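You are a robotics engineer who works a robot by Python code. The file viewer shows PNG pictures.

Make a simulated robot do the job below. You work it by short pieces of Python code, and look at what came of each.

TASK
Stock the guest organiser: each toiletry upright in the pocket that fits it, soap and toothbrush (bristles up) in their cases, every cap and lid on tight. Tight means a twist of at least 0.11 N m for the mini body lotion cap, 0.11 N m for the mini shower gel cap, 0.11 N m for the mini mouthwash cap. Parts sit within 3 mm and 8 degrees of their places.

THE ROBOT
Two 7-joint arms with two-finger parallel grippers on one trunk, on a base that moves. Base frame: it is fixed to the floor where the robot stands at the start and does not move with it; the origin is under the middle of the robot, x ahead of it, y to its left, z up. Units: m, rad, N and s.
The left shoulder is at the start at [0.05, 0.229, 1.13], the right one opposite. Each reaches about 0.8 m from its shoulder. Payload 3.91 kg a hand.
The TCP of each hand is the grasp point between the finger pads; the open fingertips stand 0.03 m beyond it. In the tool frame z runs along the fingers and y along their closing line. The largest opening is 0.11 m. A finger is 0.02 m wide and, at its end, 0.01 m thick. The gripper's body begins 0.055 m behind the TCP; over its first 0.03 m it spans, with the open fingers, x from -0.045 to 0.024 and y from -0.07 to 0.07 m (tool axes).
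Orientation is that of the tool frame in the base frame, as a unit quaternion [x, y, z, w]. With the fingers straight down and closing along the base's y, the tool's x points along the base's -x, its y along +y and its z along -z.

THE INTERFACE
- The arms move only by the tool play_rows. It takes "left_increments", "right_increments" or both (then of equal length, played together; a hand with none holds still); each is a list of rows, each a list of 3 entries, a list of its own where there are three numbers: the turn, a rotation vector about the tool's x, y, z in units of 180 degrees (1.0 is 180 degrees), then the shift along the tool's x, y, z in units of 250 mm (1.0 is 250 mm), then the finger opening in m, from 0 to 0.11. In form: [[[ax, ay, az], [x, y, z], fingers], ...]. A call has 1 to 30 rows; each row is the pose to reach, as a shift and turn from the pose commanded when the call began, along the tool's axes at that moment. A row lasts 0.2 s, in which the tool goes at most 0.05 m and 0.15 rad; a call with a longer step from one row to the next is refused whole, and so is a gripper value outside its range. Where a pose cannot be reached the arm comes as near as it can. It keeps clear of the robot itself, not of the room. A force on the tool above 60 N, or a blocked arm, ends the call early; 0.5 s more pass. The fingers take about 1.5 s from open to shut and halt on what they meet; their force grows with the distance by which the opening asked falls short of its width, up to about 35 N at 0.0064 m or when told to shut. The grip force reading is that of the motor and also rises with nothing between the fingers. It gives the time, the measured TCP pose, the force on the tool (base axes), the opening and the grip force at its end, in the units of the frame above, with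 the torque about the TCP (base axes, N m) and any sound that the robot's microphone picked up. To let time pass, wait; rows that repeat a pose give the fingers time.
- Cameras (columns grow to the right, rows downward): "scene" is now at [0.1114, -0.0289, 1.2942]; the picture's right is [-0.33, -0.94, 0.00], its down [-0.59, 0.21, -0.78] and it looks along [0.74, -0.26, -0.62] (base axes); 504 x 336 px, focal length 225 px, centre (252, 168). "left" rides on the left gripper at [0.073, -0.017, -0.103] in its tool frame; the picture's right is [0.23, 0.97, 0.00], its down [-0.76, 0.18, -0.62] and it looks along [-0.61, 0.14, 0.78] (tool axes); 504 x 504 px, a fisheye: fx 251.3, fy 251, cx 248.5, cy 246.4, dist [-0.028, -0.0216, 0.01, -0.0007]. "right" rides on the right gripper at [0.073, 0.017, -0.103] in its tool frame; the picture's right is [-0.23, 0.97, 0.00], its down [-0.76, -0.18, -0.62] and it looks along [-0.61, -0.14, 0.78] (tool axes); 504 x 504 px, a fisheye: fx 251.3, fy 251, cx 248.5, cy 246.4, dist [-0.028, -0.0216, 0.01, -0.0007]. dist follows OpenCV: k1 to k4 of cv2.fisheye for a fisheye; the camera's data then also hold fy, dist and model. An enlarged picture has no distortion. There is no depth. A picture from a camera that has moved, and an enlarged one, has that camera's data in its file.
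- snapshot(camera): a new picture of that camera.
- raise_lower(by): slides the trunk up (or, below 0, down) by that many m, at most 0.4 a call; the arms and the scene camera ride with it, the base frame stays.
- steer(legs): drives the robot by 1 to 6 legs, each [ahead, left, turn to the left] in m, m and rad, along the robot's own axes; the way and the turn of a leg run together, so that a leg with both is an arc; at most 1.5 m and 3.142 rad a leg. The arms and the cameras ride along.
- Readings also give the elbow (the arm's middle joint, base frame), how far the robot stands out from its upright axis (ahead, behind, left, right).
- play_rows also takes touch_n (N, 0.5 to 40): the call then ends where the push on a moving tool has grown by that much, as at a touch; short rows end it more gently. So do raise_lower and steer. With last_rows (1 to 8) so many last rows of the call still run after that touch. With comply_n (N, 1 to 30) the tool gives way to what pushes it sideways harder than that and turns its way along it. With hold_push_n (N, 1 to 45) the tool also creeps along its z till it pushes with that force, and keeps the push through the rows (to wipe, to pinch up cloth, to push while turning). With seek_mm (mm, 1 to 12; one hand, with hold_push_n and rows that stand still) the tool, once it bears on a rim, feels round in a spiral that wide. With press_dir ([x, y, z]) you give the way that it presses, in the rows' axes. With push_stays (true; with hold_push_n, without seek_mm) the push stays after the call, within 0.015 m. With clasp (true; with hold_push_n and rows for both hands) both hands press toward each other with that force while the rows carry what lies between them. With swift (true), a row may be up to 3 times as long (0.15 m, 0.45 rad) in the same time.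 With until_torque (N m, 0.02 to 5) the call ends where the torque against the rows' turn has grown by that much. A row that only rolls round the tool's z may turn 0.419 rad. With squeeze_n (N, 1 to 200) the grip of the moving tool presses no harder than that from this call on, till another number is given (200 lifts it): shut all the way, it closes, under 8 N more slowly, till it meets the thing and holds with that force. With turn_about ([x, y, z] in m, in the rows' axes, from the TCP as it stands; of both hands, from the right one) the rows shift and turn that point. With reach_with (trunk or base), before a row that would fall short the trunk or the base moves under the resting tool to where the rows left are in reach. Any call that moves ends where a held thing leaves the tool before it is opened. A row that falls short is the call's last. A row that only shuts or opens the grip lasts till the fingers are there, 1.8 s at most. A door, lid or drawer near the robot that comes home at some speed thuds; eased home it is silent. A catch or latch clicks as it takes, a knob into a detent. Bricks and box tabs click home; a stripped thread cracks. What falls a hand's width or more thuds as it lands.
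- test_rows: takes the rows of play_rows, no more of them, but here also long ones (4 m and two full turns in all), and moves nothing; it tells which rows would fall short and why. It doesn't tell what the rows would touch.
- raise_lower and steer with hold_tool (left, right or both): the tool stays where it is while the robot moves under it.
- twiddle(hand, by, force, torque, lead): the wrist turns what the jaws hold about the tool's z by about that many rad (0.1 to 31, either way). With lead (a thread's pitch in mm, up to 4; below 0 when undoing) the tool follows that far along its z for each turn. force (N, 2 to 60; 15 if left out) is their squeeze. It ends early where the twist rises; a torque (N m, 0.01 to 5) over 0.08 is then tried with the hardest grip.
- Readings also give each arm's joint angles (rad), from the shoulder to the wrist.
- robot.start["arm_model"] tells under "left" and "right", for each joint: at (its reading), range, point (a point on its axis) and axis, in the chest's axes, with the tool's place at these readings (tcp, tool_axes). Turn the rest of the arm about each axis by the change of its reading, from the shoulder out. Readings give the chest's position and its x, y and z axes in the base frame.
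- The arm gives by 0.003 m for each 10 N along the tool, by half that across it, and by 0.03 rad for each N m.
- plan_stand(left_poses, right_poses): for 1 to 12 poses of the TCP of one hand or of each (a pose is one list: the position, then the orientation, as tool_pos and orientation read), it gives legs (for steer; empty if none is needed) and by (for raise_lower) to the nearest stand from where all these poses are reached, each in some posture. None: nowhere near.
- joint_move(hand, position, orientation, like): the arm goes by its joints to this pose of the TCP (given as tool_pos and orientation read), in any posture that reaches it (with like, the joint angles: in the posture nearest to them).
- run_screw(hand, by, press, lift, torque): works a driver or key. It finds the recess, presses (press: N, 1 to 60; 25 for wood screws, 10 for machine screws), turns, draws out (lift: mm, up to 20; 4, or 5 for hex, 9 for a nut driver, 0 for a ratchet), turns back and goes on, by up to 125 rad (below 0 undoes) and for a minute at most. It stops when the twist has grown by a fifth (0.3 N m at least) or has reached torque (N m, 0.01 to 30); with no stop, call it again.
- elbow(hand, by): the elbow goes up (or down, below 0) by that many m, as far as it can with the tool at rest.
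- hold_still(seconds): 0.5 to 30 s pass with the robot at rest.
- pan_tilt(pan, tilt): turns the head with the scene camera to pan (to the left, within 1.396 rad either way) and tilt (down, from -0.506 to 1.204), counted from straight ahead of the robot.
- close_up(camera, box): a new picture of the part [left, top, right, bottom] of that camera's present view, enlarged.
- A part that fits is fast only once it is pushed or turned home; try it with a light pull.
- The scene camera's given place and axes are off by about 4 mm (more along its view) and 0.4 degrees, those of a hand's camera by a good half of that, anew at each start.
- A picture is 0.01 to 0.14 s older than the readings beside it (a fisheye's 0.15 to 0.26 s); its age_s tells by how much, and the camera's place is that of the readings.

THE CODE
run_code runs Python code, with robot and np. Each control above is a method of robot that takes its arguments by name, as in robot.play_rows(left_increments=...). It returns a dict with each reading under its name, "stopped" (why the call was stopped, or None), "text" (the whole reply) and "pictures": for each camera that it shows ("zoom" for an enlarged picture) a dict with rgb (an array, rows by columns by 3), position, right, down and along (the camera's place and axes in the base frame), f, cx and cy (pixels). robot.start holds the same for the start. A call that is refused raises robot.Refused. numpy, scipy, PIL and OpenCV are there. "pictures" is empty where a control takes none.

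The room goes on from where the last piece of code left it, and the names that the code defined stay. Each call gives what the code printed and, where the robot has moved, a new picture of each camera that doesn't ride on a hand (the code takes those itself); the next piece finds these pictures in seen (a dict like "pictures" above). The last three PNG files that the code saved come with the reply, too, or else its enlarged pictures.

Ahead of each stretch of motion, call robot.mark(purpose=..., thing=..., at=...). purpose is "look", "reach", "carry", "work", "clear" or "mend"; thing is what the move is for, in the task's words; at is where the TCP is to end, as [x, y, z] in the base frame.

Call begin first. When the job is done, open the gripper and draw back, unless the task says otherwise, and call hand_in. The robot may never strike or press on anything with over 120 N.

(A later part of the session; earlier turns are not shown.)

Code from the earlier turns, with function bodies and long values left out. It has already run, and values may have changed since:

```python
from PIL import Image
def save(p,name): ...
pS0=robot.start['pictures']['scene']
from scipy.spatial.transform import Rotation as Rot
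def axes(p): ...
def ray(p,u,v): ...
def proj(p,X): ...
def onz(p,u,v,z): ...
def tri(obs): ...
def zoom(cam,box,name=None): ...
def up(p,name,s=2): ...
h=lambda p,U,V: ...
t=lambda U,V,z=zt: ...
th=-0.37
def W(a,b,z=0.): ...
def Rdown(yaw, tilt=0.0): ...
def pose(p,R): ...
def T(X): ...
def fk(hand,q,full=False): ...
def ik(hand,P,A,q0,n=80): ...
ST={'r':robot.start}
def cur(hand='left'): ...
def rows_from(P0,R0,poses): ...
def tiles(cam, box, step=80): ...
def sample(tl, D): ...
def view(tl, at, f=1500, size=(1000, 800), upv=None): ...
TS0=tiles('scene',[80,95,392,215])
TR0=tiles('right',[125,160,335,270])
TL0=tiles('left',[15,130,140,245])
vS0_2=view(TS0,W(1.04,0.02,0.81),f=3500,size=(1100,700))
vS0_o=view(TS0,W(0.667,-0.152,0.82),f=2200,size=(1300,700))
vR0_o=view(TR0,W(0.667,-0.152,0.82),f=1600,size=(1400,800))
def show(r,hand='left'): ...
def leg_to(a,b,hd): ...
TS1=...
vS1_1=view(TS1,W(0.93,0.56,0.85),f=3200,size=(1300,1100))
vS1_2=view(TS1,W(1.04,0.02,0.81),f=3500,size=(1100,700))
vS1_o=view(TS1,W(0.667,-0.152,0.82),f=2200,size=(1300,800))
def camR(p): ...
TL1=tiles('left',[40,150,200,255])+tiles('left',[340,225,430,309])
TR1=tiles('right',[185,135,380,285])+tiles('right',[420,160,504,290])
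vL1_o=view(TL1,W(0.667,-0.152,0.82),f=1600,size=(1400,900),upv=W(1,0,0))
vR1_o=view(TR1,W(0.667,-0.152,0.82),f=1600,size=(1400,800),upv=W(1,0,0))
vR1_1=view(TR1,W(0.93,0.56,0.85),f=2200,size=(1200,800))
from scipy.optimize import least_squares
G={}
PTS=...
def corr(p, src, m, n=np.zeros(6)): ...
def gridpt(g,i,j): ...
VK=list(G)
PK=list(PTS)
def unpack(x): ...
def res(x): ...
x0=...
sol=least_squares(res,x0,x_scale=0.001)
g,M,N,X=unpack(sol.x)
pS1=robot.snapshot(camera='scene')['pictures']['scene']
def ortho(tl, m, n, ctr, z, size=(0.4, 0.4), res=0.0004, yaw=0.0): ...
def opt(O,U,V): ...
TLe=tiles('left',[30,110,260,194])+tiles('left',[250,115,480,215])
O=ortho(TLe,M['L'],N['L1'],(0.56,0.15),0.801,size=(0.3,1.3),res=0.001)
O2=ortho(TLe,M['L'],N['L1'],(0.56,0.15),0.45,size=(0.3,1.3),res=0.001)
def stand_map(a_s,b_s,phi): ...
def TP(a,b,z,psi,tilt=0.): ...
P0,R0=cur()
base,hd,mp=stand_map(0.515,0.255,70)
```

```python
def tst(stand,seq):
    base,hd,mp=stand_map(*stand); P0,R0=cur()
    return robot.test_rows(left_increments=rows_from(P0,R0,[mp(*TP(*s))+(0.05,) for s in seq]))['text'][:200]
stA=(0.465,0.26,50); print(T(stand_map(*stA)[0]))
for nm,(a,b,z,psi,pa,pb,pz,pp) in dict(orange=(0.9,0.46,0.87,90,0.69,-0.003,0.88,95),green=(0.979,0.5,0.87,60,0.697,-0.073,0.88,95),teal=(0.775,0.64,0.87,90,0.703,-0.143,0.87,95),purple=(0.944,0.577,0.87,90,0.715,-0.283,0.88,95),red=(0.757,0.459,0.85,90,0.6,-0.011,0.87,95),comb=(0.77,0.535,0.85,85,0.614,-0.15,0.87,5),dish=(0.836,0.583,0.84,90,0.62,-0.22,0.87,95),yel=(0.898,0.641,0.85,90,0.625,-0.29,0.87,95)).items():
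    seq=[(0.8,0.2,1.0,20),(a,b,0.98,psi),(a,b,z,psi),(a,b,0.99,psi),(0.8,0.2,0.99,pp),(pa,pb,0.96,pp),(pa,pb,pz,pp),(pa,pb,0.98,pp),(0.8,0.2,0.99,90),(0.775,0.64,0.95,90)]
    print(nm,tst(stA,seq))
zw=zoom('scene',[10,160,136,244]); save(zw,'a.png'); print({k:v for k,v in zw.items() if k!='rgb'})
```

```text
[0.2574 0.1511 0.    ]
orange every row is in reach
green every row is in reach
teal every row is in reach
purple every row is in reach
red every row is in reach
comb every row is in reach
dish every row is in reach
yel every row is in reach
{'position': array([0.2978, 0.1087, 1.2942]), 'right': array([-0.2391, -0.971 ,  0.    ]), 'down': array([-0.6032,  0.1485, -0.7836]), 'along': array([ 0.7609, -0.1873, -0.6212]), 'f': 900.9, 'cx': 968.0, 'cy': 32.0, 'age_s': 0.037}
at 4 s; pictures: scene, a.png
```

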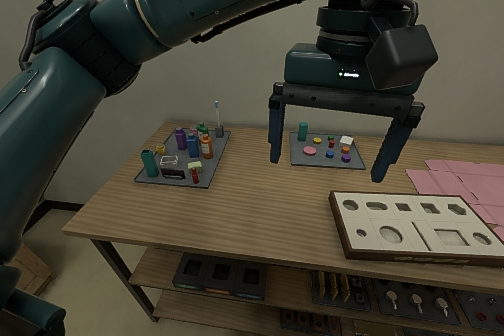

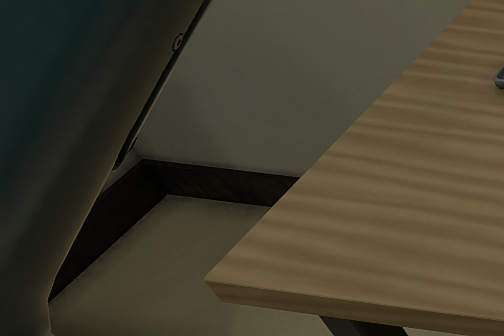

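```python
print('wall',T(onz(zw,167,195,0)),T(onz(zw,272,206,0)))
base,hd,_=stand_map(*stA); tb=T(base)
robot.mark(purpose='reach',thing='toiletries on the left tray',at=[float(x) for x in W(0.49,-0.114,1.15)])
lg=leg_to(tb[0],tb[1],hd); print(lg)
r=robot.steer(legs=[lg]); show(r); print(T(r['robot x, y, heading'][:2]+[0]),r['text'][:200])
pL=robot.snapshot(camera='left')['pictures']['left']; pR=robot.snapshot(camera='right')['pictures']['right']
Image.fromarray(np.hstack([pL['rgb'],pR['rgb']])).save('a.png')
```

```text
wall [1.1741 1.8508 0.    ] [1.175  1.6352 0.    ]
[0.14698697400648633, 0.02292253905026497, -0.7006646259971647]
stop: None | T [ 0.4906 -0.1133  1.1498] yawT -50.0 zaxis [ 0.  0. -1.] w 0.1102 gf 0.1 F [0.7, 0.5, 0.0] Tq [0.01, 0.0, 0.01]
   q [1.909, 0.258, -1.26, 1.716, -1.168, 1.895, -1.566] elbow [0.697 0.08  1.238] chest [0.2577 0.1511 1.1296] base [0.2973, 0.0431, -1.244] clock 6.3
[0.2616 0.1477 0.    ] clock: 6.3
left_tool_pos: [0.4164, -0.283, 1.1498]
left_orientation: [0.582, 0.813, 0.0, 0.0]
left_ft_force: [0.7, 0.5, 0.0]
left_ft_torque: [0.01, 0.0, 0.01]
left_width: 0.1102
left_gripper_force: 0.
at 6 s; pictures: scene, a.png
```

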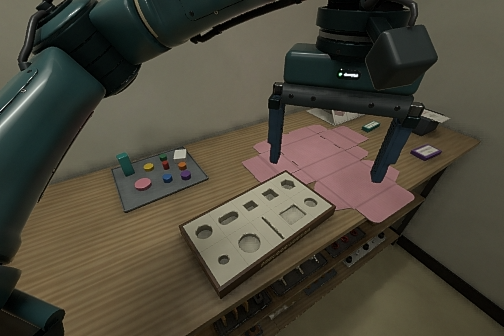

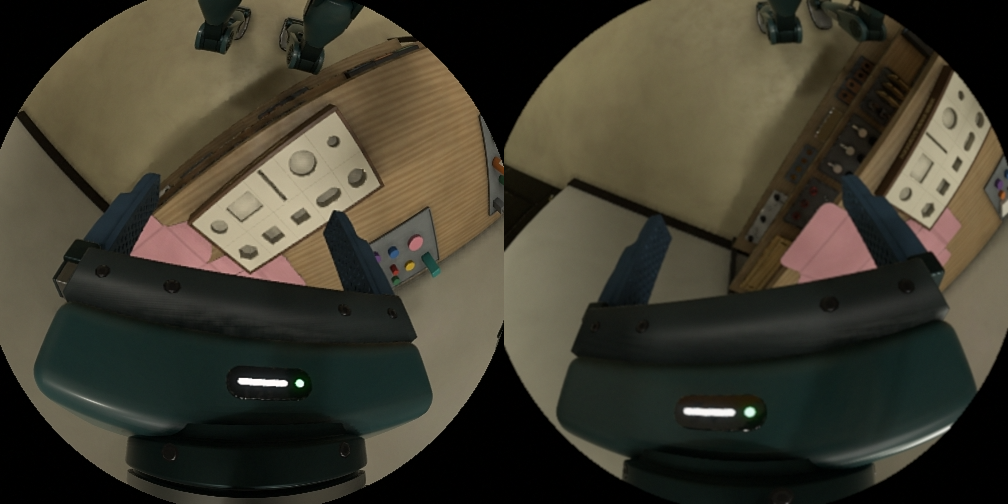

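```python
TL2=tiles('left',[180,95,395,280])+tiles('left',[360,200,445,290]); TS2=tiles('scene',[105,142,215,215])+tiles('scene',[175,165,340,300]); TR2=tiles('right',[370,65,490,235])
gy=g[3]-th; gc=T(g[:3])
OL2=ortho(TL2,M['L'],np.zeros(6),gc[:2],g[2],size=(0.22,0.39),res=0.00025,yaw=gy); save(OL2,'a.png')
OS2=ortho(TS2,M['S'],np.zeros(6),gc[:2],g[2],size=(0.22,0.39),res=0.00025,yaw=gy); save(OS2,'b.png')
OR2=ortho(TR2,M['R'],np.zeros(6),gc[:2],g[2],size=(0.22,0.39),res=0.00025,yaw=gy); save(OR2,'c.png')
```

```text
at 6 s; pictures: a.png, b.png, c.png
```

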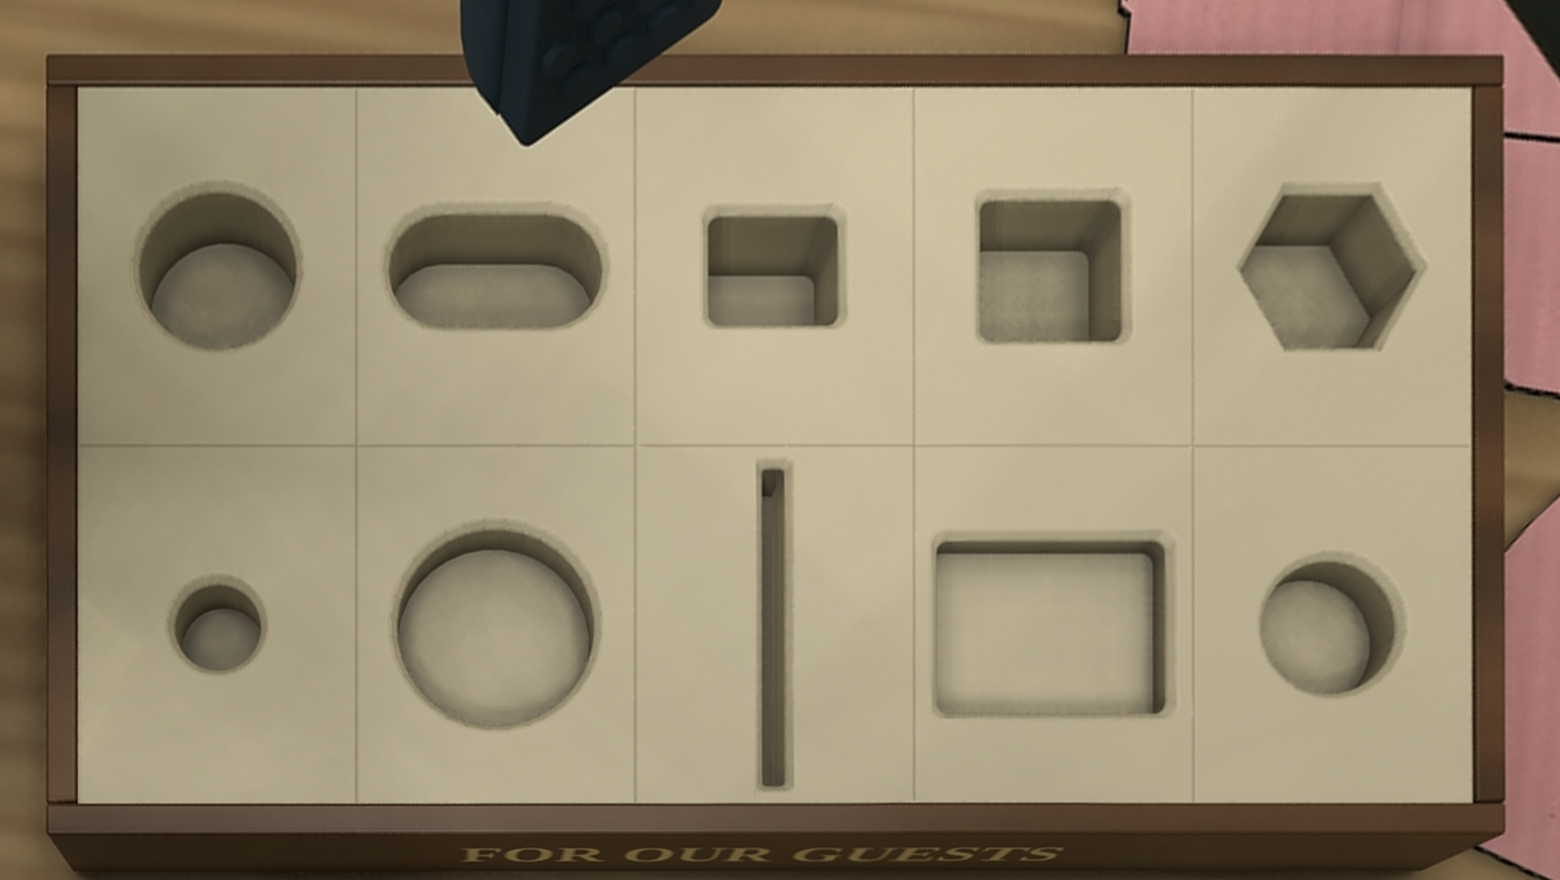

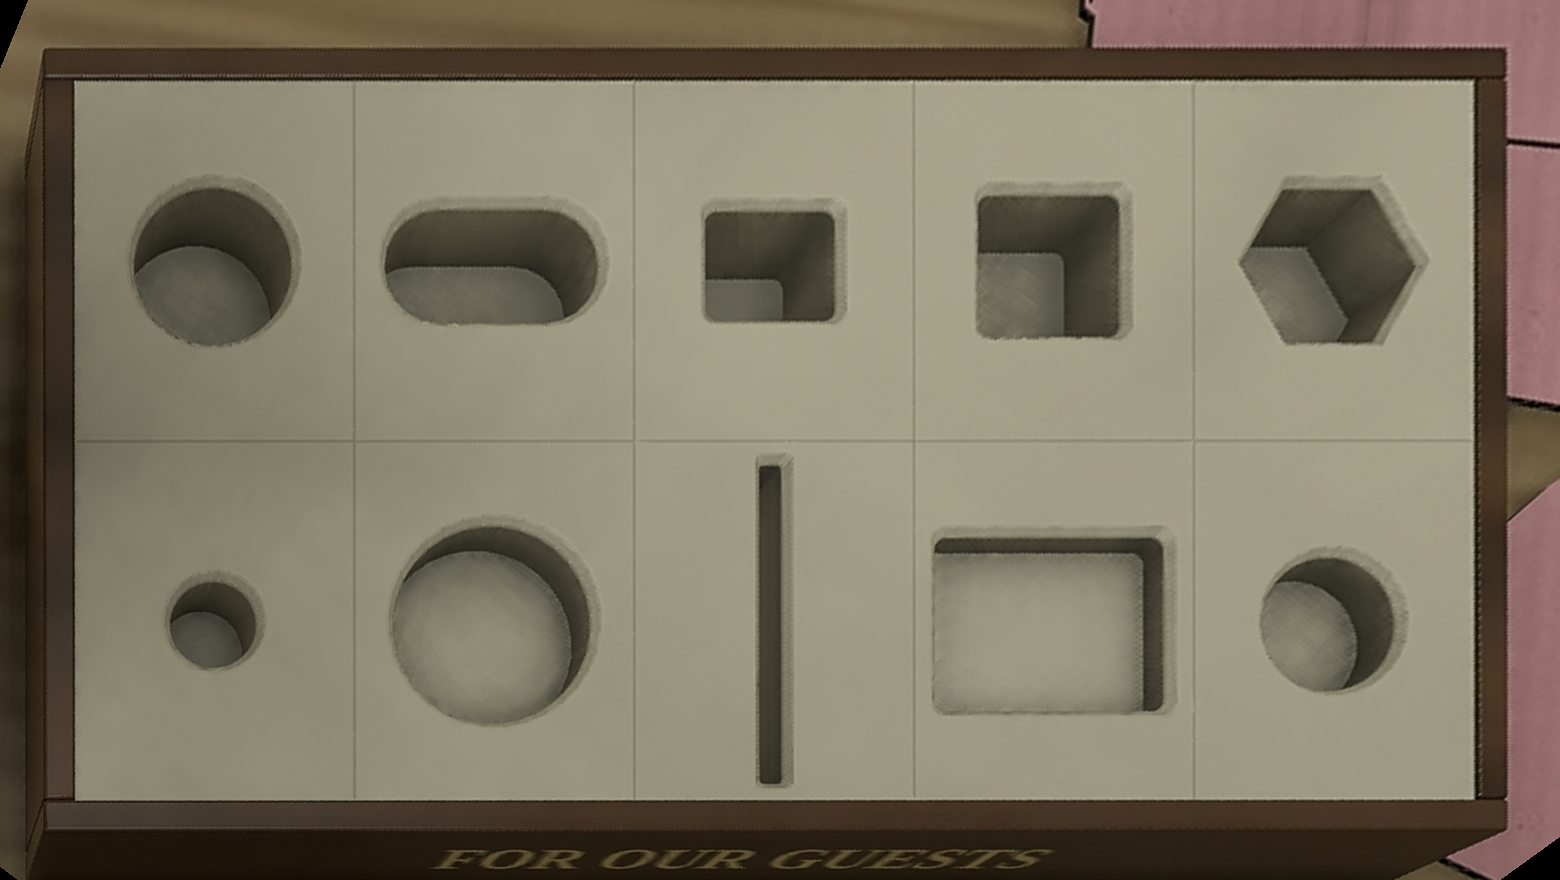

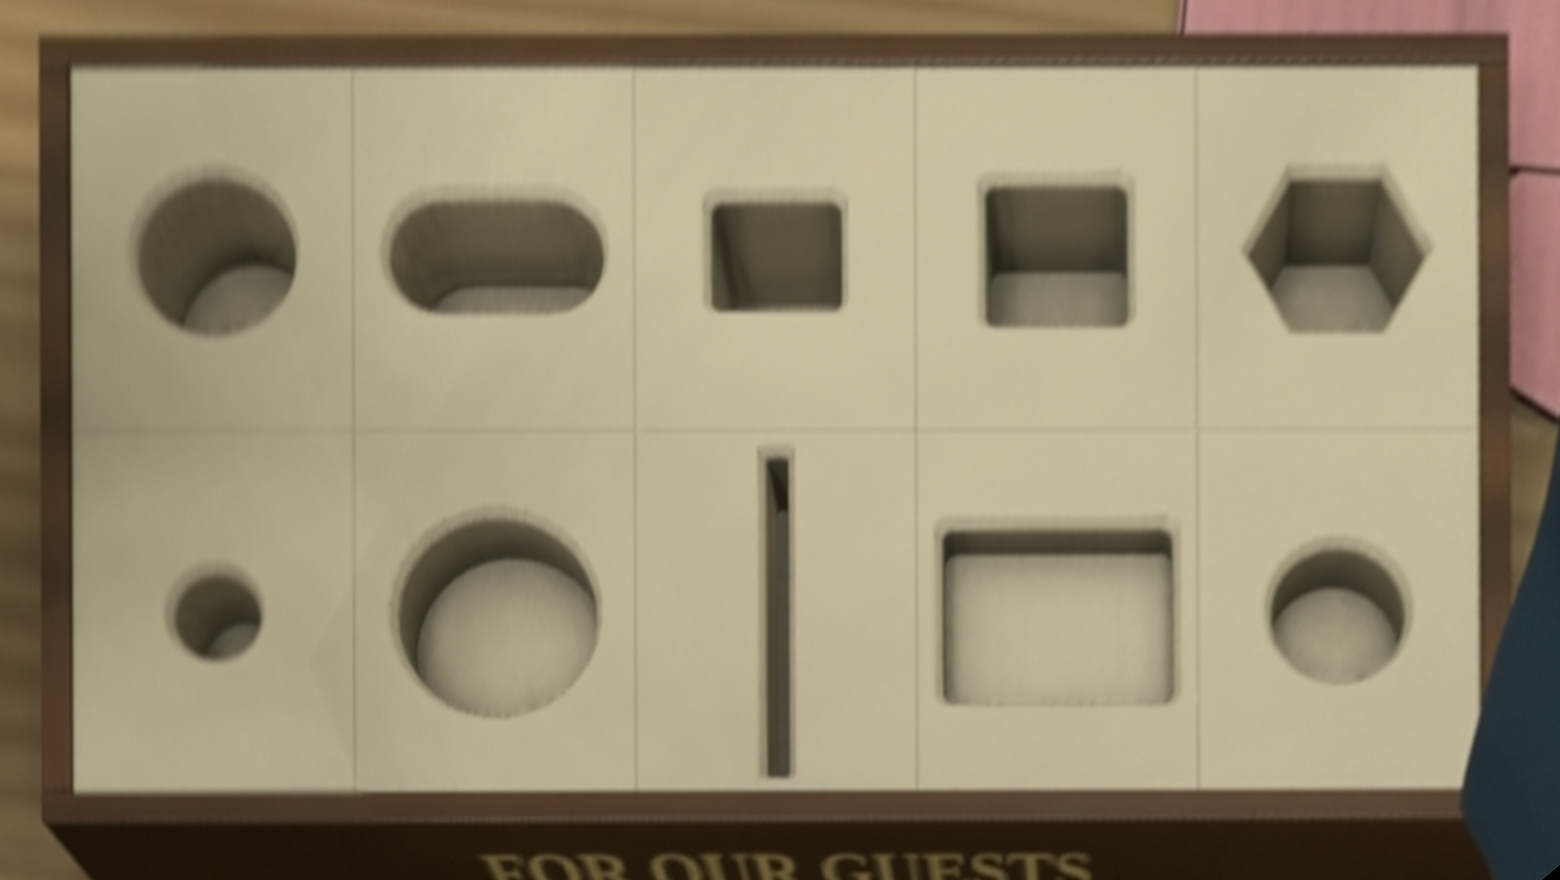

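```python
def scene_pose():
    return robot.snapshot(camera='scene')['pictures']['scene']
def chest(r,ps=None):
    ps=ps or scene_pose(); yaw=np.arctan2(ps['right'][0],-ps['right'][1]); ax=np.array(r['chest axes'][0]); hd=np.arctan2(ax[1],ax[0])
    p=np.array(ps['position'])-0.0872*np.array([np.cos(yaw),np.sin(yaw),0])-0.0291*np.array([np.cos(hd),np.sin(hd),0])-[0,0,0.1642]
    return p,Rot.from_euler('z',hd)
def fkpose(r,hand='left',ps=None):
    c,Rc=chest(r,ps); P,A=fk(hand,r[hand+'_joint angles']); return c+Rc.apply(P),Rc*Rot.from_matrix(A)
def psi_of(R):
    xt=R.apply([-1,0,0]); return np.degrees((np.arctan2(xt[1],xt[0])-th+np.pi*0.6)%(2*np.pi)-np.pi*0.6)
CMD={}; LOG=[]
CMD['P'],CMD['R']=fkpose(ST['r']); CMD['w']=0.11; CMD['psi']=psi_of(CMD['R'])
FK2=(CMD['P'].copy(),CMD['R']); R2read=ST['r']
print(T(CMD['P']),CMD['psi'])
def make_path(wps,w=None,v=0.045,om=0.135,blend=0.04,acc=0.016,wspan=(0,1),end=0.006):
    # wps: (a,b,z,psi) in the table frame, fingers down; rounded corners, eased ends
    pts=[np.r_[T(CMD['P']),CMD['psi']]]+[np.array(x,float) for x in wps]
    sc=np.array([1,1,1,np.radians(1)*v/om]); Q=[p*sc for p in pts]; dense=[Q[0]]
    for i in range(1,len(Q)-1):
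        d0=Q[i-1]-Q[i]; d1=Q[i+1]-Q[i]; l0,l1=np.linalg.norm(d0),np.linalg.norm(d1)
        bl=blend[i-1] if hasattr(blend,'__len__') else blend
        A_=Q[i]+d0/l0*min(bl,l0*(0.5 if i>1 else 0.95)); B_=Q[i]+d1/l1*min(bl,l1*(0.5 if i<len(Q)-2 else 0.95))
        dense+=list(np.linspace(dense[-1],A_,30)[1:])
        dense+=[(1-t)**2*A_+2*t*(1-t)*Q[i]+t*t*B_ for t in np.linspace(0,1,30)[1:]]
    dense+=list(np.linspace(dense[-1],Q[-1],30)[1:]); dense=np.array(dense)
    dd=np.diff(dense,axis=0); s=np.r_[0,np.cumsum(np.maximum(np.linalg.norm(dd[:,:3],axis=1),np.abs(dd[:,3]))+1e-9)]; L_=s[-1]
    n=1
    while True:
        st=np.array([min(v,acc*(k+1),end+acc*0.8*(n-1-k)) for k in range(n)])
        if st.sum()>=L_: break
        n+=1
    ss=np.cumsum(st)/st.sum()*L_; w=CMD['w'] if w is None else w; out=[]
    E=Rdown(th+np.radians(CMD['psi'])).inv()*CMD['R']
    for k,x in enumerate(ss):
        q=np.array([np.interp(x,s,dense[:,j]) for j in range(4)])/sc
        f=(x/L_-wspan[0])/max(wspan[1]-wspan[0],1e-6)
        out.append((W(*q[:3]),Rdown(th+np.radians(q[3]))*Rot.from_rotvec(E.as_rotvec()*(1-x/L_)),w if f>=0 else CMD['w'],q[3]))
    return out
def play(path,test=True,**kw):
    for i in range(0,len(path),30):
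        part=path[i:i+30]; rows=rows_from(CMD['P'],CMD['R'],[p[:3] for p in part])
        if test:
            tx=robot.test_rows(left_increments=rows)['text']
            if 'every row' not in tx: print('NOT PLAYED:',tx); return None
        r=robot.play_rows(left_increments=rows,**kw); ST['r']=r
        CMD['P'],CMD['R'],CMD['w'],CMD['psi']=np.array(part[-1][0]),part[-1][1],part[-1][2],part[-1][3]
        if r['stopped']: break
    report(r); return r
def report(r):
    show(r); Pf,Rf=fkpose(r); Pm,Rm=cur(); LOG.append((r['clock'],CMD['P'].copy(),CMD['R'],Pf,Rf,Pm,Rm,r['left_joint angles'])); ST['fk']=(Pf,Rf)
    print('   fk',T(Pf),'fk-cmd mm',(T(Pf-CMD['P'])*1e3).round(2),'mrad',(T((Rf*CMD['R'].inv()).as_rotvec())*1e3).round(1),'| read-fk mm',(T(Pm-Pf)*1e3).round(2),'mrad',(T((Rm*Rf.inv()).as_rotvec())*1e3).round(1))
    ex=[l for l in r['text'].split('\n') if not any(l.startswith(k) for k in ('clock','left_','right_','trunk tr','robot x','stands','chest','head pan'))]
    if ex: print('   ',ex)
def mk(purpose,thing,a,b,z): robot.mark(purpose=purpose,thing=thing,at=[float(x) for x in W(a,b,z)])
mk('reach','shampoo bottle',0.9,0.4615,0.965)
pth=make_path([(0.80,0.08,1.06,15),(0.9,0.4615,0.965,90)],w=0.06,blend=0.25); print(len(pth))
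r=play(pth)
pL=robot.snapshot(camera='left')['pictures']['left']; up(pL,'a.png')
```

```text
[ 0.4901 -0.1134  1.1498] -50.04344630271986
21
stop: None | T [0.9007 0.4606 0.9655] yawT 89.7 zaxis [-0.001  0.003 -1.   ] w 0.0604 gf 0.0 F [1.6, -0.5, -0.5] Tq [0.03, 0.0, 0.02]
   q [1.719, 2.019, -1.538, 1.471, -1.655, 1.731, -1.258] elbow [0.612 0.534 1.106] chest [0.2593 0.1501 1.1255] base [0.2974, 0.0428, -1.244] clock 10.8
   fk [0.9001 0.4603 0.9651] fk-cmd mm [ 0.13 -1.22  0.08] mrad [ 3.1  0.4 -3.7] | read-fk mm [0.58 0.3  0.42] mrad [-0.4  0.1 -1.7]
    ["left joints allow a turn about the tool's z of: [1.745, -4.189]"]
at 11 s; pictures: scene, a.png
```

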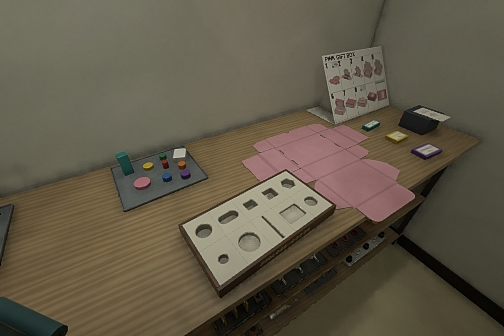

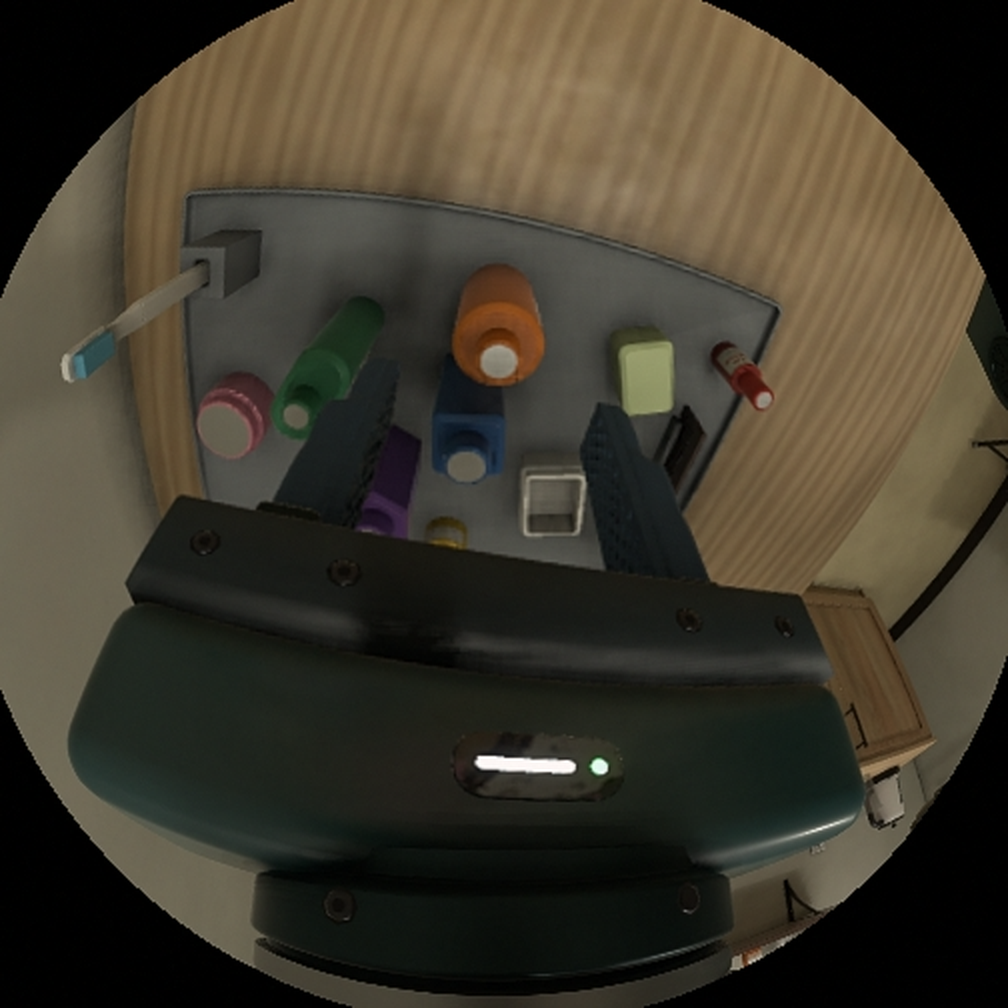

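```python
# nominal mount of the left camera in the tool frame
al=np.array([-0.073,0.017,0.0]); al=al/np.linalg.norm(al)*0.6222; al[2]=np.sqrt(1-0.6222**2)
rt=np.array([0.017,0.073,0]); rt/=np.linalg.norm(rt); dn=np.cross(al,rt)
MP=np.array([0.073,-0.017,-0.103]); MR=Rot.from_matrix(np.c_[rt,dn,al]); print(MR.as_matrix().T)
SH={}
def add_shot(key,cam,tl,ref=None):
    if cam=='L': P,R=ref; o=P+R.apply(MP); Rc=R*MR
    else: o=np.array(tl[0]['position']); Rc=Rot.from_matrix(axes(tl[0]).T)
    SH[key]=dict(key=key,cam=cam,tl=tl,o0=o,R0=Rc,n=np.zeros(6),ref=ref); return SH[key]
def campose(s,m=None,n=None):
    e=(M[s['cam']] if m is None else m)+(s['n'] if n is None else n)
    return s['o0']+s['R0'].apply(e[:3]), s['R0']*Rot.from_rotvec(e[3:])
def samp(s,Pw):
    o,Rc=campose(s); return sample(s['tl'],((Pw-o)@Rc.as_matrix())@axes(s['tl'][0]))
def orth(s,ctr,z,size=(0.1,0.1),res=0.0001,yaw=0.):
    w,hh=int(round(size[1]/res)),int(round(size[0]/res)); yaw=np.radians(yaw)
    U,V=np.meshgrid(np.arange(w)+0.5-w/2,np.arange(hh)+0.5-hh/2)
    ea=W(np.cos(yaw),np.sin(yaw)); eb=W(-np.sin(yaw),np.cos(yaw)); c=W(ctr[0],ctr[1],z)
    return dict(rgb=samp(s,c-V[...,None]*res*ea-U[...,None]*res*eb),c=c,ea=ea,eb=eb,res=res,w=w,h=hh,s=s)
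def pview(s,at,f=1500,size=(1000,800),upv=(0,0,1)):
    o,Rc=campose(s); al=W(*at)-o; al/=np.linalg.norm(al); rt=np.cross(al,W(*upv)); rt/=np.linalg.norm(rt); dn=np.cross(al,rt)
    U,V=np.meshgrid(np.arange(size[0])+0.5-size[0]/2,np.arange(size[1])+0.5-size[1]/2)
    return dict(rgb=samp(s,o+U[...,None]/f*rt+V[...,None]/f*dn+al),position=o,right=rt,down=dn,along=al,f=f,cx=size[0]/2,cy=size[1]/2,s=s)
def tocam(s,Pw):
    o,Rc=campose(s); c=Rc.inv().apply(np.atleast_2d(Pw)-o); return c/np.linalg.norm(c,axis=1)[:,None]
Pa,Aa=fk('left',robot.start['left_joint angles']); c0=np.array([0,0,1.13])
ref0=(c0+Pa,Rot.from_matrix(Aa))
Rz1=Rot.from_euler('z',np.arctan2(-0.5143,0.8576)); ref1=(np.array([0.1881,0.1445,1.13])+Rz1.apply(Pa),Rz1*Rot.from_matrix(Aa))
add_shot('S0','S',TS0);add_shot('S1','S',TS1);add_shot('S2','S',TS2);add_shot('R0','R',TR0);add_shot('R1','R',TR1[:6]+TR1[7:]);add_shot('R2','R',TR2)
add_shot('L0','L',TL0,ref0);add_shot('L1','L',TL1,ref1);add_shot('L2','L',TL2,FK2)
add_shot('L3','L',tiles('left',[25,110,400,275]),ST['fk'])
for k in('L0','L1','L2','L3'):
    s=SH[k]; print(k,s['R0'].inv().apply(s['tl'][0]['position']-s['o0'])*1e3,(s['R0'].inv()*camR(s['tl'][0])).as_rotvec()*1e3)
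save(pview(SH['L3'],(0.9,0.52,0.85),f=900,size=(1600,900)),'a.png')
```

```text
[[ 0.2268  0.9739 -0.    ]
 [-0.7625  0.1776 -0.6222]
 [-0.606   0.1411  0.7829]]
L0 [1.1712 1.0787 0.2282] [-1.0484 -0.8859 -1.7568]
L1 [0.3731 0.7369 0.2124] [-0.7638  2.7108 -2.5689]
L2 [ 0.0438 -0.0141  0.7654] [-0.9909  1.5647 -1.8629]
L3 [-0.8685 -0.9943  1.0504] [-0.6435  1.0787  0.9089]
at 11 s; pictures: a.png
```

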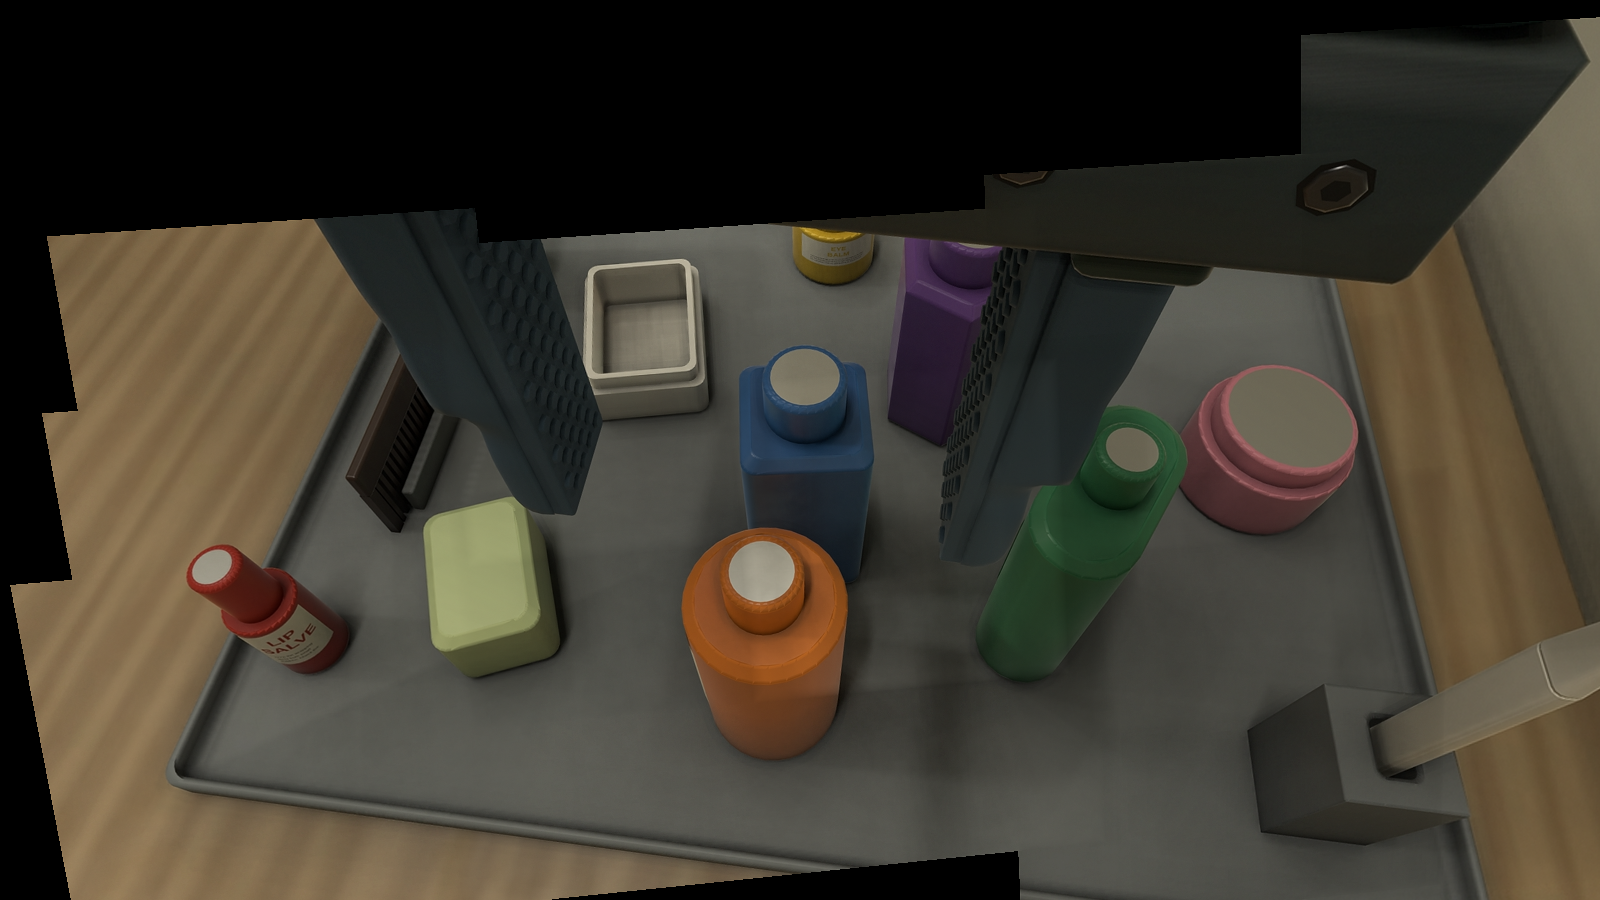

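```python
from scipy.ndimage import gaussian_filter1d, map_coordinates
def grid_obs(s,g,rng=0.004,zoff=0.):
    # dark grid lines of the organiser -> rays; label (axis, offset index)
    ea=np.array([np.cos(g[3]),np.sin(g[3]),0]); eb=np.array([-np.sin(g[3]),np.cos(g[3]),0]); segs=[]
    for i in (1,2,3,4):
        for a in np.arange(-0.08,0.081,0.016):
            if abs(a)>0.006: segs.append((1,2.5-i,g[:3]+ea*a+eb*(2.5-i)*g[5],eb,ea))
    for b in np.arange(-0.161,0.162,0.014):
        if abs((b/g[5]+0.5+0.5)%1-0.5)>0.08 and abs(b)>0.008: segs.append((0,0,g[:3]+eb*b,ea,eb))
    tt=np.arange(-rng-0.001,rng+0.001,0.0001); ll=np.linspace(-0.004,0.004,17)
    Pw=np.array([c+tt[:,None,None]*n+ll[None,:,None]*t for _,_,c,n,t in segs])
    im=samp(s,Pw.reshape(-1,len(ll),3)).astype(float).reshape(len(segs),len(tt),len(ll),3); out=[]
    for (ax,k,c,n,t),I in zip(segs,im):
        gI=I.mean(2); pr=gI.mean(1)
        if gI.min()<0.6*np.median(gI) or np.median(gI)<70 or np.abs(I[...,0]-I[...,1]).mean()>25: continue
        d=gaussian_filter1d(pr,12)-gaussian_filter1d(pr,2); j=np.argmax(d[10:-10])+10
        rest=np.abs(np.r_[d[:max(j-12,1)],d[j+12:]]).max()
        if d[j]<2.0 or d[j]<1.6*rest: continue
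        den=d[j-1]-2*d[j]+d[j+1]; x=tt[j]+0.0001*0.5*(d[j-1]-d[j+1])/den
        out.append((ax,k,tocam(s,c+n*x)[0]))
    return out
def circ(s,ctr,z,r,rng=0.002,arc=None,it=3,fixr=False,sig=1.2,mode=None):
    # edge of a level circle; gives centre (table frame), radius, rms, share of good points
    c=np.array(ctr[:2],float); an=np.radians(np.arange(0,360,4.0) if arc is None else np.arange(arc[0],arc[1],3.0))
    for k in range(it):
        tt=np.arange(-rng,rng+1e-9,0.00005); U=np.c_[np.cos(an),np.sin(an)]
        Q=c+U[:,None,:]*(r+tt)[None,:,None]; Pw=Q[...,0:1]*W(1,0)+Q[...,1:2]*W(0,1)+[0,0,z]
        I=samp(s,Pw).astype(float); ok=(I.sum(2).min(1)>3)
        if mode=='sat': I=(I.max(2)-I.min(2))[...,None]/(I.max(2)[...,None]+10)*200
        I=gaussian_filter1d(I,0.7,axis=0,mode='nearest'); D=gaussian_filter1d(I,sig*2,axis=1,order=1)
        D=D[...,0] if mode=='sat' else np.linalg.norm(D,axis=2)
        j=D.argmax(1); st=D.max(1); E=c+U*(r+tt[j])[:,None]; ok&=(j>1)&(j<len(tt)-2)&(st>0.25*np.median(st[ok]) if ok.any() else False)
        if ok.sum()<8: return None
        f=lambda x:(np.linalg.norm(E[ok]-x[:2],axis=1)-(r if fixr else x[2]))*1e3
        so=least_squares(f,np.r_[c,r],loss='cauchy',f_scale=0.12,x_scale=1e-3); c=so.x[:2]; r=r if fixr else so.x[2]; rng=max(rng*0.6,0.0007)
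    e=np.abs(so.fun); return np.r_[c,z],r,float(np.sqrt(np.mean(e[e<0.3]**2))),float((e<0.3).sum()/len(an))
def seen_at(s,X,z):
    o=T(campose(s)[0]); X=np.array(X); return o+(X-o)*(z-o[2])/(X[2]-o[2])
XT={k:T(v) for k,v in X.items()}
XT['pink']=np.array([1.055,0.565,0.838])
RAD=dict(orange=0.0065,blue=0.008,green=0.0052,red=0.0045,purple=0.009,yel=0.009,pink=0.017)
v=pview(SH['L3'],(0.9,0.52,0.85),f=900,size=(1600,900))
guess=dict(orange=(762,571),blue=(805,377),green=(1132,449),red=(211,567),pink=(1287,418))
COBS={}
for k,(U,V) in guess.items():
    c=T(onz(v,U,V,XT[k][2])); o=circ(SH['L3'],c,XT[k][2],RAD[k],mode='sat'); print(k,c,o); COBS.setdefault(k,{})['L3']=tocam(SH['L3'],W(*o[0]))[0]; RAD[k]=o[1]
for k in ('orange','blue','green','red','purple','yel'):
    for sk in ('S1','R1'):
        o=circ(SH[sk],XT[k],XT[k][2],RAD[k],rng=0.003,mode='sat',sig=4); print(k,sk,o)
        if o and o[3]>0.4: COBS.setdefault(k,{})[sk]=tocam(SH[sk],W(*o[0]))[0]
GOBS={k:grid_obs(SH[k],g,0.005) for k in ('S0','S1','S2','R0','R1','R2','L0','L1','L2')}
print({k:len(v) for k,v in GOBS.items()})
```

```text
orange [0.8992 0.4624 0.894 ] (array([0.8992, 0.4624, 0.894 ]), np.float64(0.007041659512970113), 0.022778743524778083, 1.0)
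blue [0.9018 0.5157 0.8917] (array([0.9017, 0.5159, 0.8917]), np.float64(0.008632388094987913), 0.024880694804792124, 1.0)
green [0.978  0.5008 0.8979] (array([0.9781, 0.5007, 0.8979]), np.float64(0.0059237285036250675), 0.02389860579260651, 1.0)
red [0.7569 0.4601 0.8606] (array([0.7571, 0.4602, 0.8606]), np.float64(0.004810992564725555), 0.022097658844830975, 1.0)
pink [1.0474 0.558  0.838 ] (array([1.0485, 0.5587, 0.838 ]), np.float64(0.01836390814111205), 0.05567083978266532, 1.0)
orange S1 (array([0.8999, 0.4612, 0.894 ]), np.float64(0.006414957028113013), 0.16230585457239438, 1.0)
orange R1 (array([0.9011, 0.4623, 0.894 ]), np.float64(0.006261644618213575), 0.1280795811549291, 0.8444444444444444)
blue S1 (array([0.9033, 0.5149, 0.8917]), np.float64(0.008548141952914865), 0.08064530862929417, 0.9333333333333333)
blue R1 (array([0.9048, 0.517 , 0.8917]), np.float64(0.008868026953723353), 0.14447339101462003, 0.5777777777777777)
green S1 (array([0.9787, 0.4993, 0.8979]), np.float64(0.005900431103278748), 0.10976582241542295, 0.8333333333333334)
green R1 (array([0.9784, 0.5005, 0.8979]), np.float64(0.0068635248461018684), 0.14986070325260445, 0.5444444444444444)
red S1 (array([0.7563, 0.4591, 0.8606]), np.float64(0.004772929804281002), 0.08318836456403976, 1.0)
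red R1 (array([0.7576, 0.4601, 0.8606]), np.float64(0.004586551575059308), 0.12261843617014087, 0.9111111111111111)
purple S1 (array([0.9442, 0.5769, 0.8879]), np.float64(0.010310620130184705), 0.13125690977408896, 0.9333333333333333)
purple R1 None
yel S1 (array([0.8977, 0.6411, 0.8369]), np.float64(0.009790969759519534), 0.1775929094151743, 0.8111111111111111)
yel R1 None
{'S0': 53, 'S1': 57, 'S2': 52, 'R0': 50, 'R1': 42, 'R2': 47, 'L0': 43, 'L1': 25, 'L2': 55}
at 11 s; pictures: none, as the robot has not moved
```

```python
POBS={}  # name -> list of (shot, ray in the camera's axes, sigma in rad)
for n_,obs in PTS.items():
    if n_ in COBS: continue
    for k,v_,U,V in obs: POBS.setdefault(n_,[]).append((k,axes(v_['src'])@ray(v_,U,V)[1],0.0008))
for n_,d in COBS.items():
    if len(d)>1: POBS[n_]=[(k,c,dict(L=0.0003,S=0.0003,R=0.001)[k[0]]) for k,c in d.items()]
EXTRA=[]
def bundle(verbose=True):
    global g
    keys=sorted(set(k for k in GOBS if len(GOBS[k]))|set(o[0] for v in POBS.values() for o in v)); pk=list(POBS)
    GA={k:(np.array([o[0] for o in GOBS[k]]),np.array([o[1] for o in GOBS[k]]),np.array([o[2] for o in GOBS[k]])) for k in GOBS if len(GOBS[k])}
    def un(x): return x[:6],dict(S=x[6:12],L=x[12:18],R=x[18:24]),{k:x[24+6*i:30+6*i] for i,k in enumerate(keys)},{k:x[24+6*len(keys)+3*i:27+6*len(keys)+3*i] for i,k in enumerate(pk)}
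    def rs(x):
        gg,MM,NN,XX=un(x); cp={k:campose(SH[k],MM[SH[k]['cam']],NN[k]) for k in keys}; cp={k:(o,R.as_matrix()) for k,(o,R) in cp.items()}; o_=[]
        ea=np.array([np.cos(gg[3]),np.sin(gg[3]),0]); eb=np.array([-np.sin(gg[3]),np.cos(gg[3]),0])
        for k,(ax,kk,c) in GA.items():
            o,R=cp[k]; d=c@R.T; t=(gg[2]-o[2])/d[:,2]; P=o+d*t[:,None]-gg[:3]
            o_.append(np.where(ax==1,P@eb-kk*gg[5],P@ea)/(t*0.0004))
        for n_ in pk:
            for k,c,sg in POBS[n_]:
                o,R=cp[k]; d=(XX[n_]-o)@R; o_.append(np.cross(d/np.linalg.norm(d),c)/sg)
        nd=sum(len(a) for a in o_)
        o_=[np.sign(a)*np.sqrt(2*4*(np.sqrt(1+a**2/4)-1)) for a in o_]
        o_+=[MM['S']/[.003,.003,.005,.005,.005,.005],MM['L']/[.0015,.0015,.003,.003,.003,.003],MM['R']/[.0015,.0015,.003,.003,.003,.003],[(gg[4]-0.0895)/0.001]]
        for k in keys: o_.append(NN[k]/dict(S=[.0002]*3+[.0003]*3,L=[.0003]*3+[.0008]*3,R=[.0008]*3+[.002]*3)[k[0]])
        for f in EXTRA: o_.append(np.atleast_1d(f(gg,MM,XX)))
        return np.concatenate(o_)
    x0=np.r_[g,M['S'],M['L'],M['R'],np.ravel([SH[k]['n'] for k in keys]),np.ravel([W(*XT[k]) for k in pk])]
    so=least_squares(rs,x0,x_scale=0.001,max_nfev=30); g,MM,NN,XX=un(so.x); M.update(MM)
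    for k in keys: SH[k]['n']=NN[k]
    for k in pk: XT[k]=T(XX[k])
    sd=np.sqrt(np.diag(np.linalg.inv(so.jac.T@so.jac)))
    if verbose:
        print('rms',np.sqrt(np.mean(so.fun**2)),'grid',T(g[:3]),np.degrees(g[3]-th),g[4:],'sd',sd[:6]*1e3)
        for c in 'SLR': print(c,M[c]*1e3)
        print('sd L',sd[12:18]*1e3)
        for k in keys: print(k,(NN[k]*1e3).round(2))
        for k in pk: print(k,XT[k])
bundle()
def pocket(i,j): return T(gridpt(g,i+0.5,j+0.5))
O=orth(SH['L3'],(0.9,0.462),0.878,size=(0.08,0.08)); save(O,'a.png')
```

```text
rms 0.26999916480392333 grid [ 0.6595 -0.1447  0.8357] 4.77082549030059 [0.0895 0.07  ] sd [0.5405 0.4373 1.5359 0.7983 1.     0.0868]
S [ 0.3546 -1.9514  2.5028 -0.7894 -4.4059 -7.806 ]
L [ 1.1565  2.2385 -2.8348 -4.3921  0.9103 -0.2624]
R [ 1.8183 -2.0493  4.6137  2.0022  0.5984 -1.1503]
sd L [0.392  0.9118 1.1646 0.9238 0.8252 0.7412]
L0 [-0.08  0.1  -0.01 -0.24 -0.01 -0.31]
L1 [ 0.17  0.05 -0.07  0.01  0.27 -0.44]
L2 [-0.04  0.08  0.06 -0.14 -0.09  0.21]
L3 [ 0.   -0.14 -0.    0.07 -0.11  0.52]
R0 [ 0.53 -0.16  0.41  0.25  0.95  0.66]
R1 [-0.37  0.31 -0.53 -0.67  1.06 -1.62]
R2 [ 0.36 -0.73  0.44  1.3  -1.75  0.45]
S0 [-0.01 -0.03  0.05  0.02 -0.07 -0.  ]
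S1 [-0.1   0.04 -0.08 -0.03 -0.08 -0.  ]
S2 [ 0.12 -0.02  0.03  0.    0.14 -0.02]
c_yel [1.0576 0.0518 0.8166]
c_pink [0.9775 0.0871 0.8167]
c_blue [0.9634 0.0142 0.8214]
c_red [1.0298 0.0003 0.8293]
c_green [ 1.0849 -0.0051  0.822 ]
c_orange [ 0.9995 -0.0476  0.8215]
c_purple [ 0.9463 -0.0409  0.8216]
c_teal [1.0685 0.1142 0.8783]
c_white [ 1.0617 -0.0614  0.8234]
brush [1.0486 0.4572 0.958 ]
soap [0.8105 0.4809 0.8329]
dish [0.834  0.5834 0.8256]
combR [0.7636 0.4995 0.8421]
holderFR [1.0379 0.4426 0.8051]
corner [1.1623 0.7568 0.7923]
orange [0.8975 0.4624 0.896 ]
blue [0.8998 0.5152 0.8943]
green [0.9754 0.5004 0.9003]
red [0.7556 0.4602 0.8616]
at 11 s; pictures: a.png
```

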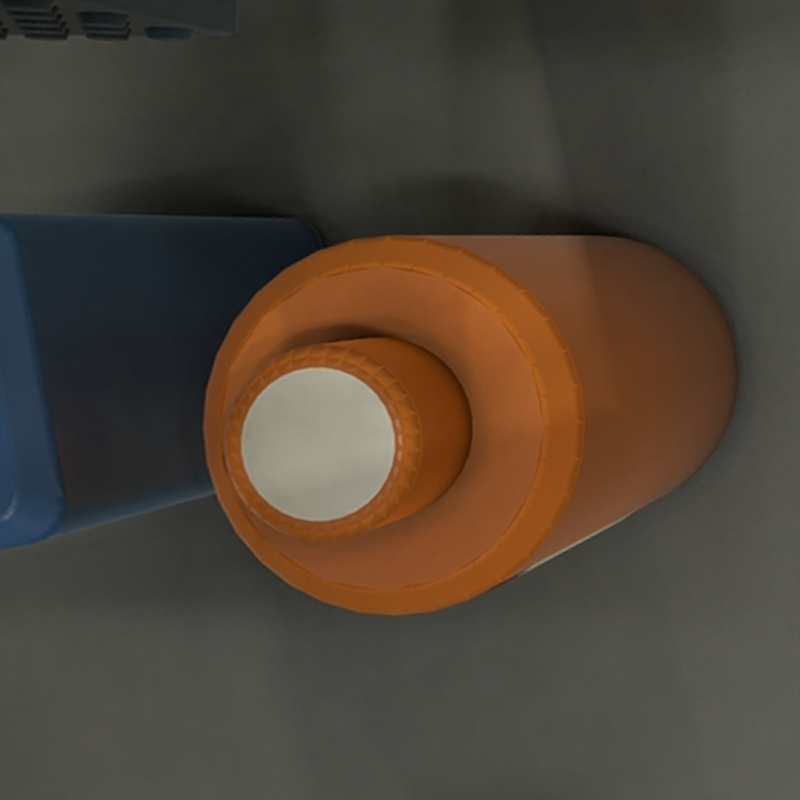

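```python
from PIL import ImageDraw
def overlay(v,lines,name=None,col=(0,255,0)):
    im=Image.fromarray(v['rgb']) if isinstance(v,dict) else v; d=ImageDraw.Draw(im)
    for ln in lines:
        uv=np.atleast_2d(proj(v,ln)); 
        if len(uv)==1: d.ellipse([uv[0,0]-3,uv[0,1]-3,uv[0,0]+3,uv[0,1]+3],outline=col)
        else: d.line([tuple(x) for x in uv],fill=col,width=1)
    if name: im.save(name)
    return im
s=SH['L3']; P,R=s['ref']
vf=pview(s,T(P+R.apply([0,0,0.02])),f=2000,size=(1500,800))
ls=[]
for sg in (-1,1):
    y=sg*0.0302
    ls.append(P+R.apply([[0.01,y,-0.01],[0.01,y,0.03],[-0.01,y,0.03],[-0.01,y,-0.01]]))
    ls.append(P+R.apply([[0.01,y,0.03],[0.01,y+sg*0.01,0.03],[0.01,y+sg*0.01,0.0]]))
overlay(vf,ls,'a.png')
o=T(OL2['o']); print(o)
def depth(V_in,V_floor,U):
    # far wall: inner edge under the chamfer, floor edge
    A=opt(OL2,U,V_in); B=opt(OL2,U,V_floor); ch=0.002
    aw=o[0]+(A[0]-o[0])*(o[2]-A[2]+ch)/(o[2]-A[2]); return (o[2]-B[2])*((aw-o[0])/(B[0]-o[0])-1)
for n_,a_ in dict(orange=(192,243,220),green=(214,265,495),teal=(216,276,760),blue=(200,251,1040),purple=(195,245,1310),lip=(584,608,218),pink=(529,549,495),comb=(469,497,768),dish=(541,554,1040),yel=(561,581,1320)).items(): print(n_,round(depth(*a_),4))
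```

```text
[ 0.43   -0.0683  1.2556]
orange 0.0221
green 0.0221
teal 0.0255
blue 0.0211
purple 0.0203
lip 0.0164
pink 0.0128
comb 0.0158
dish 0.0087
yel 0.0123
at 11 s; pictures: a.png
```

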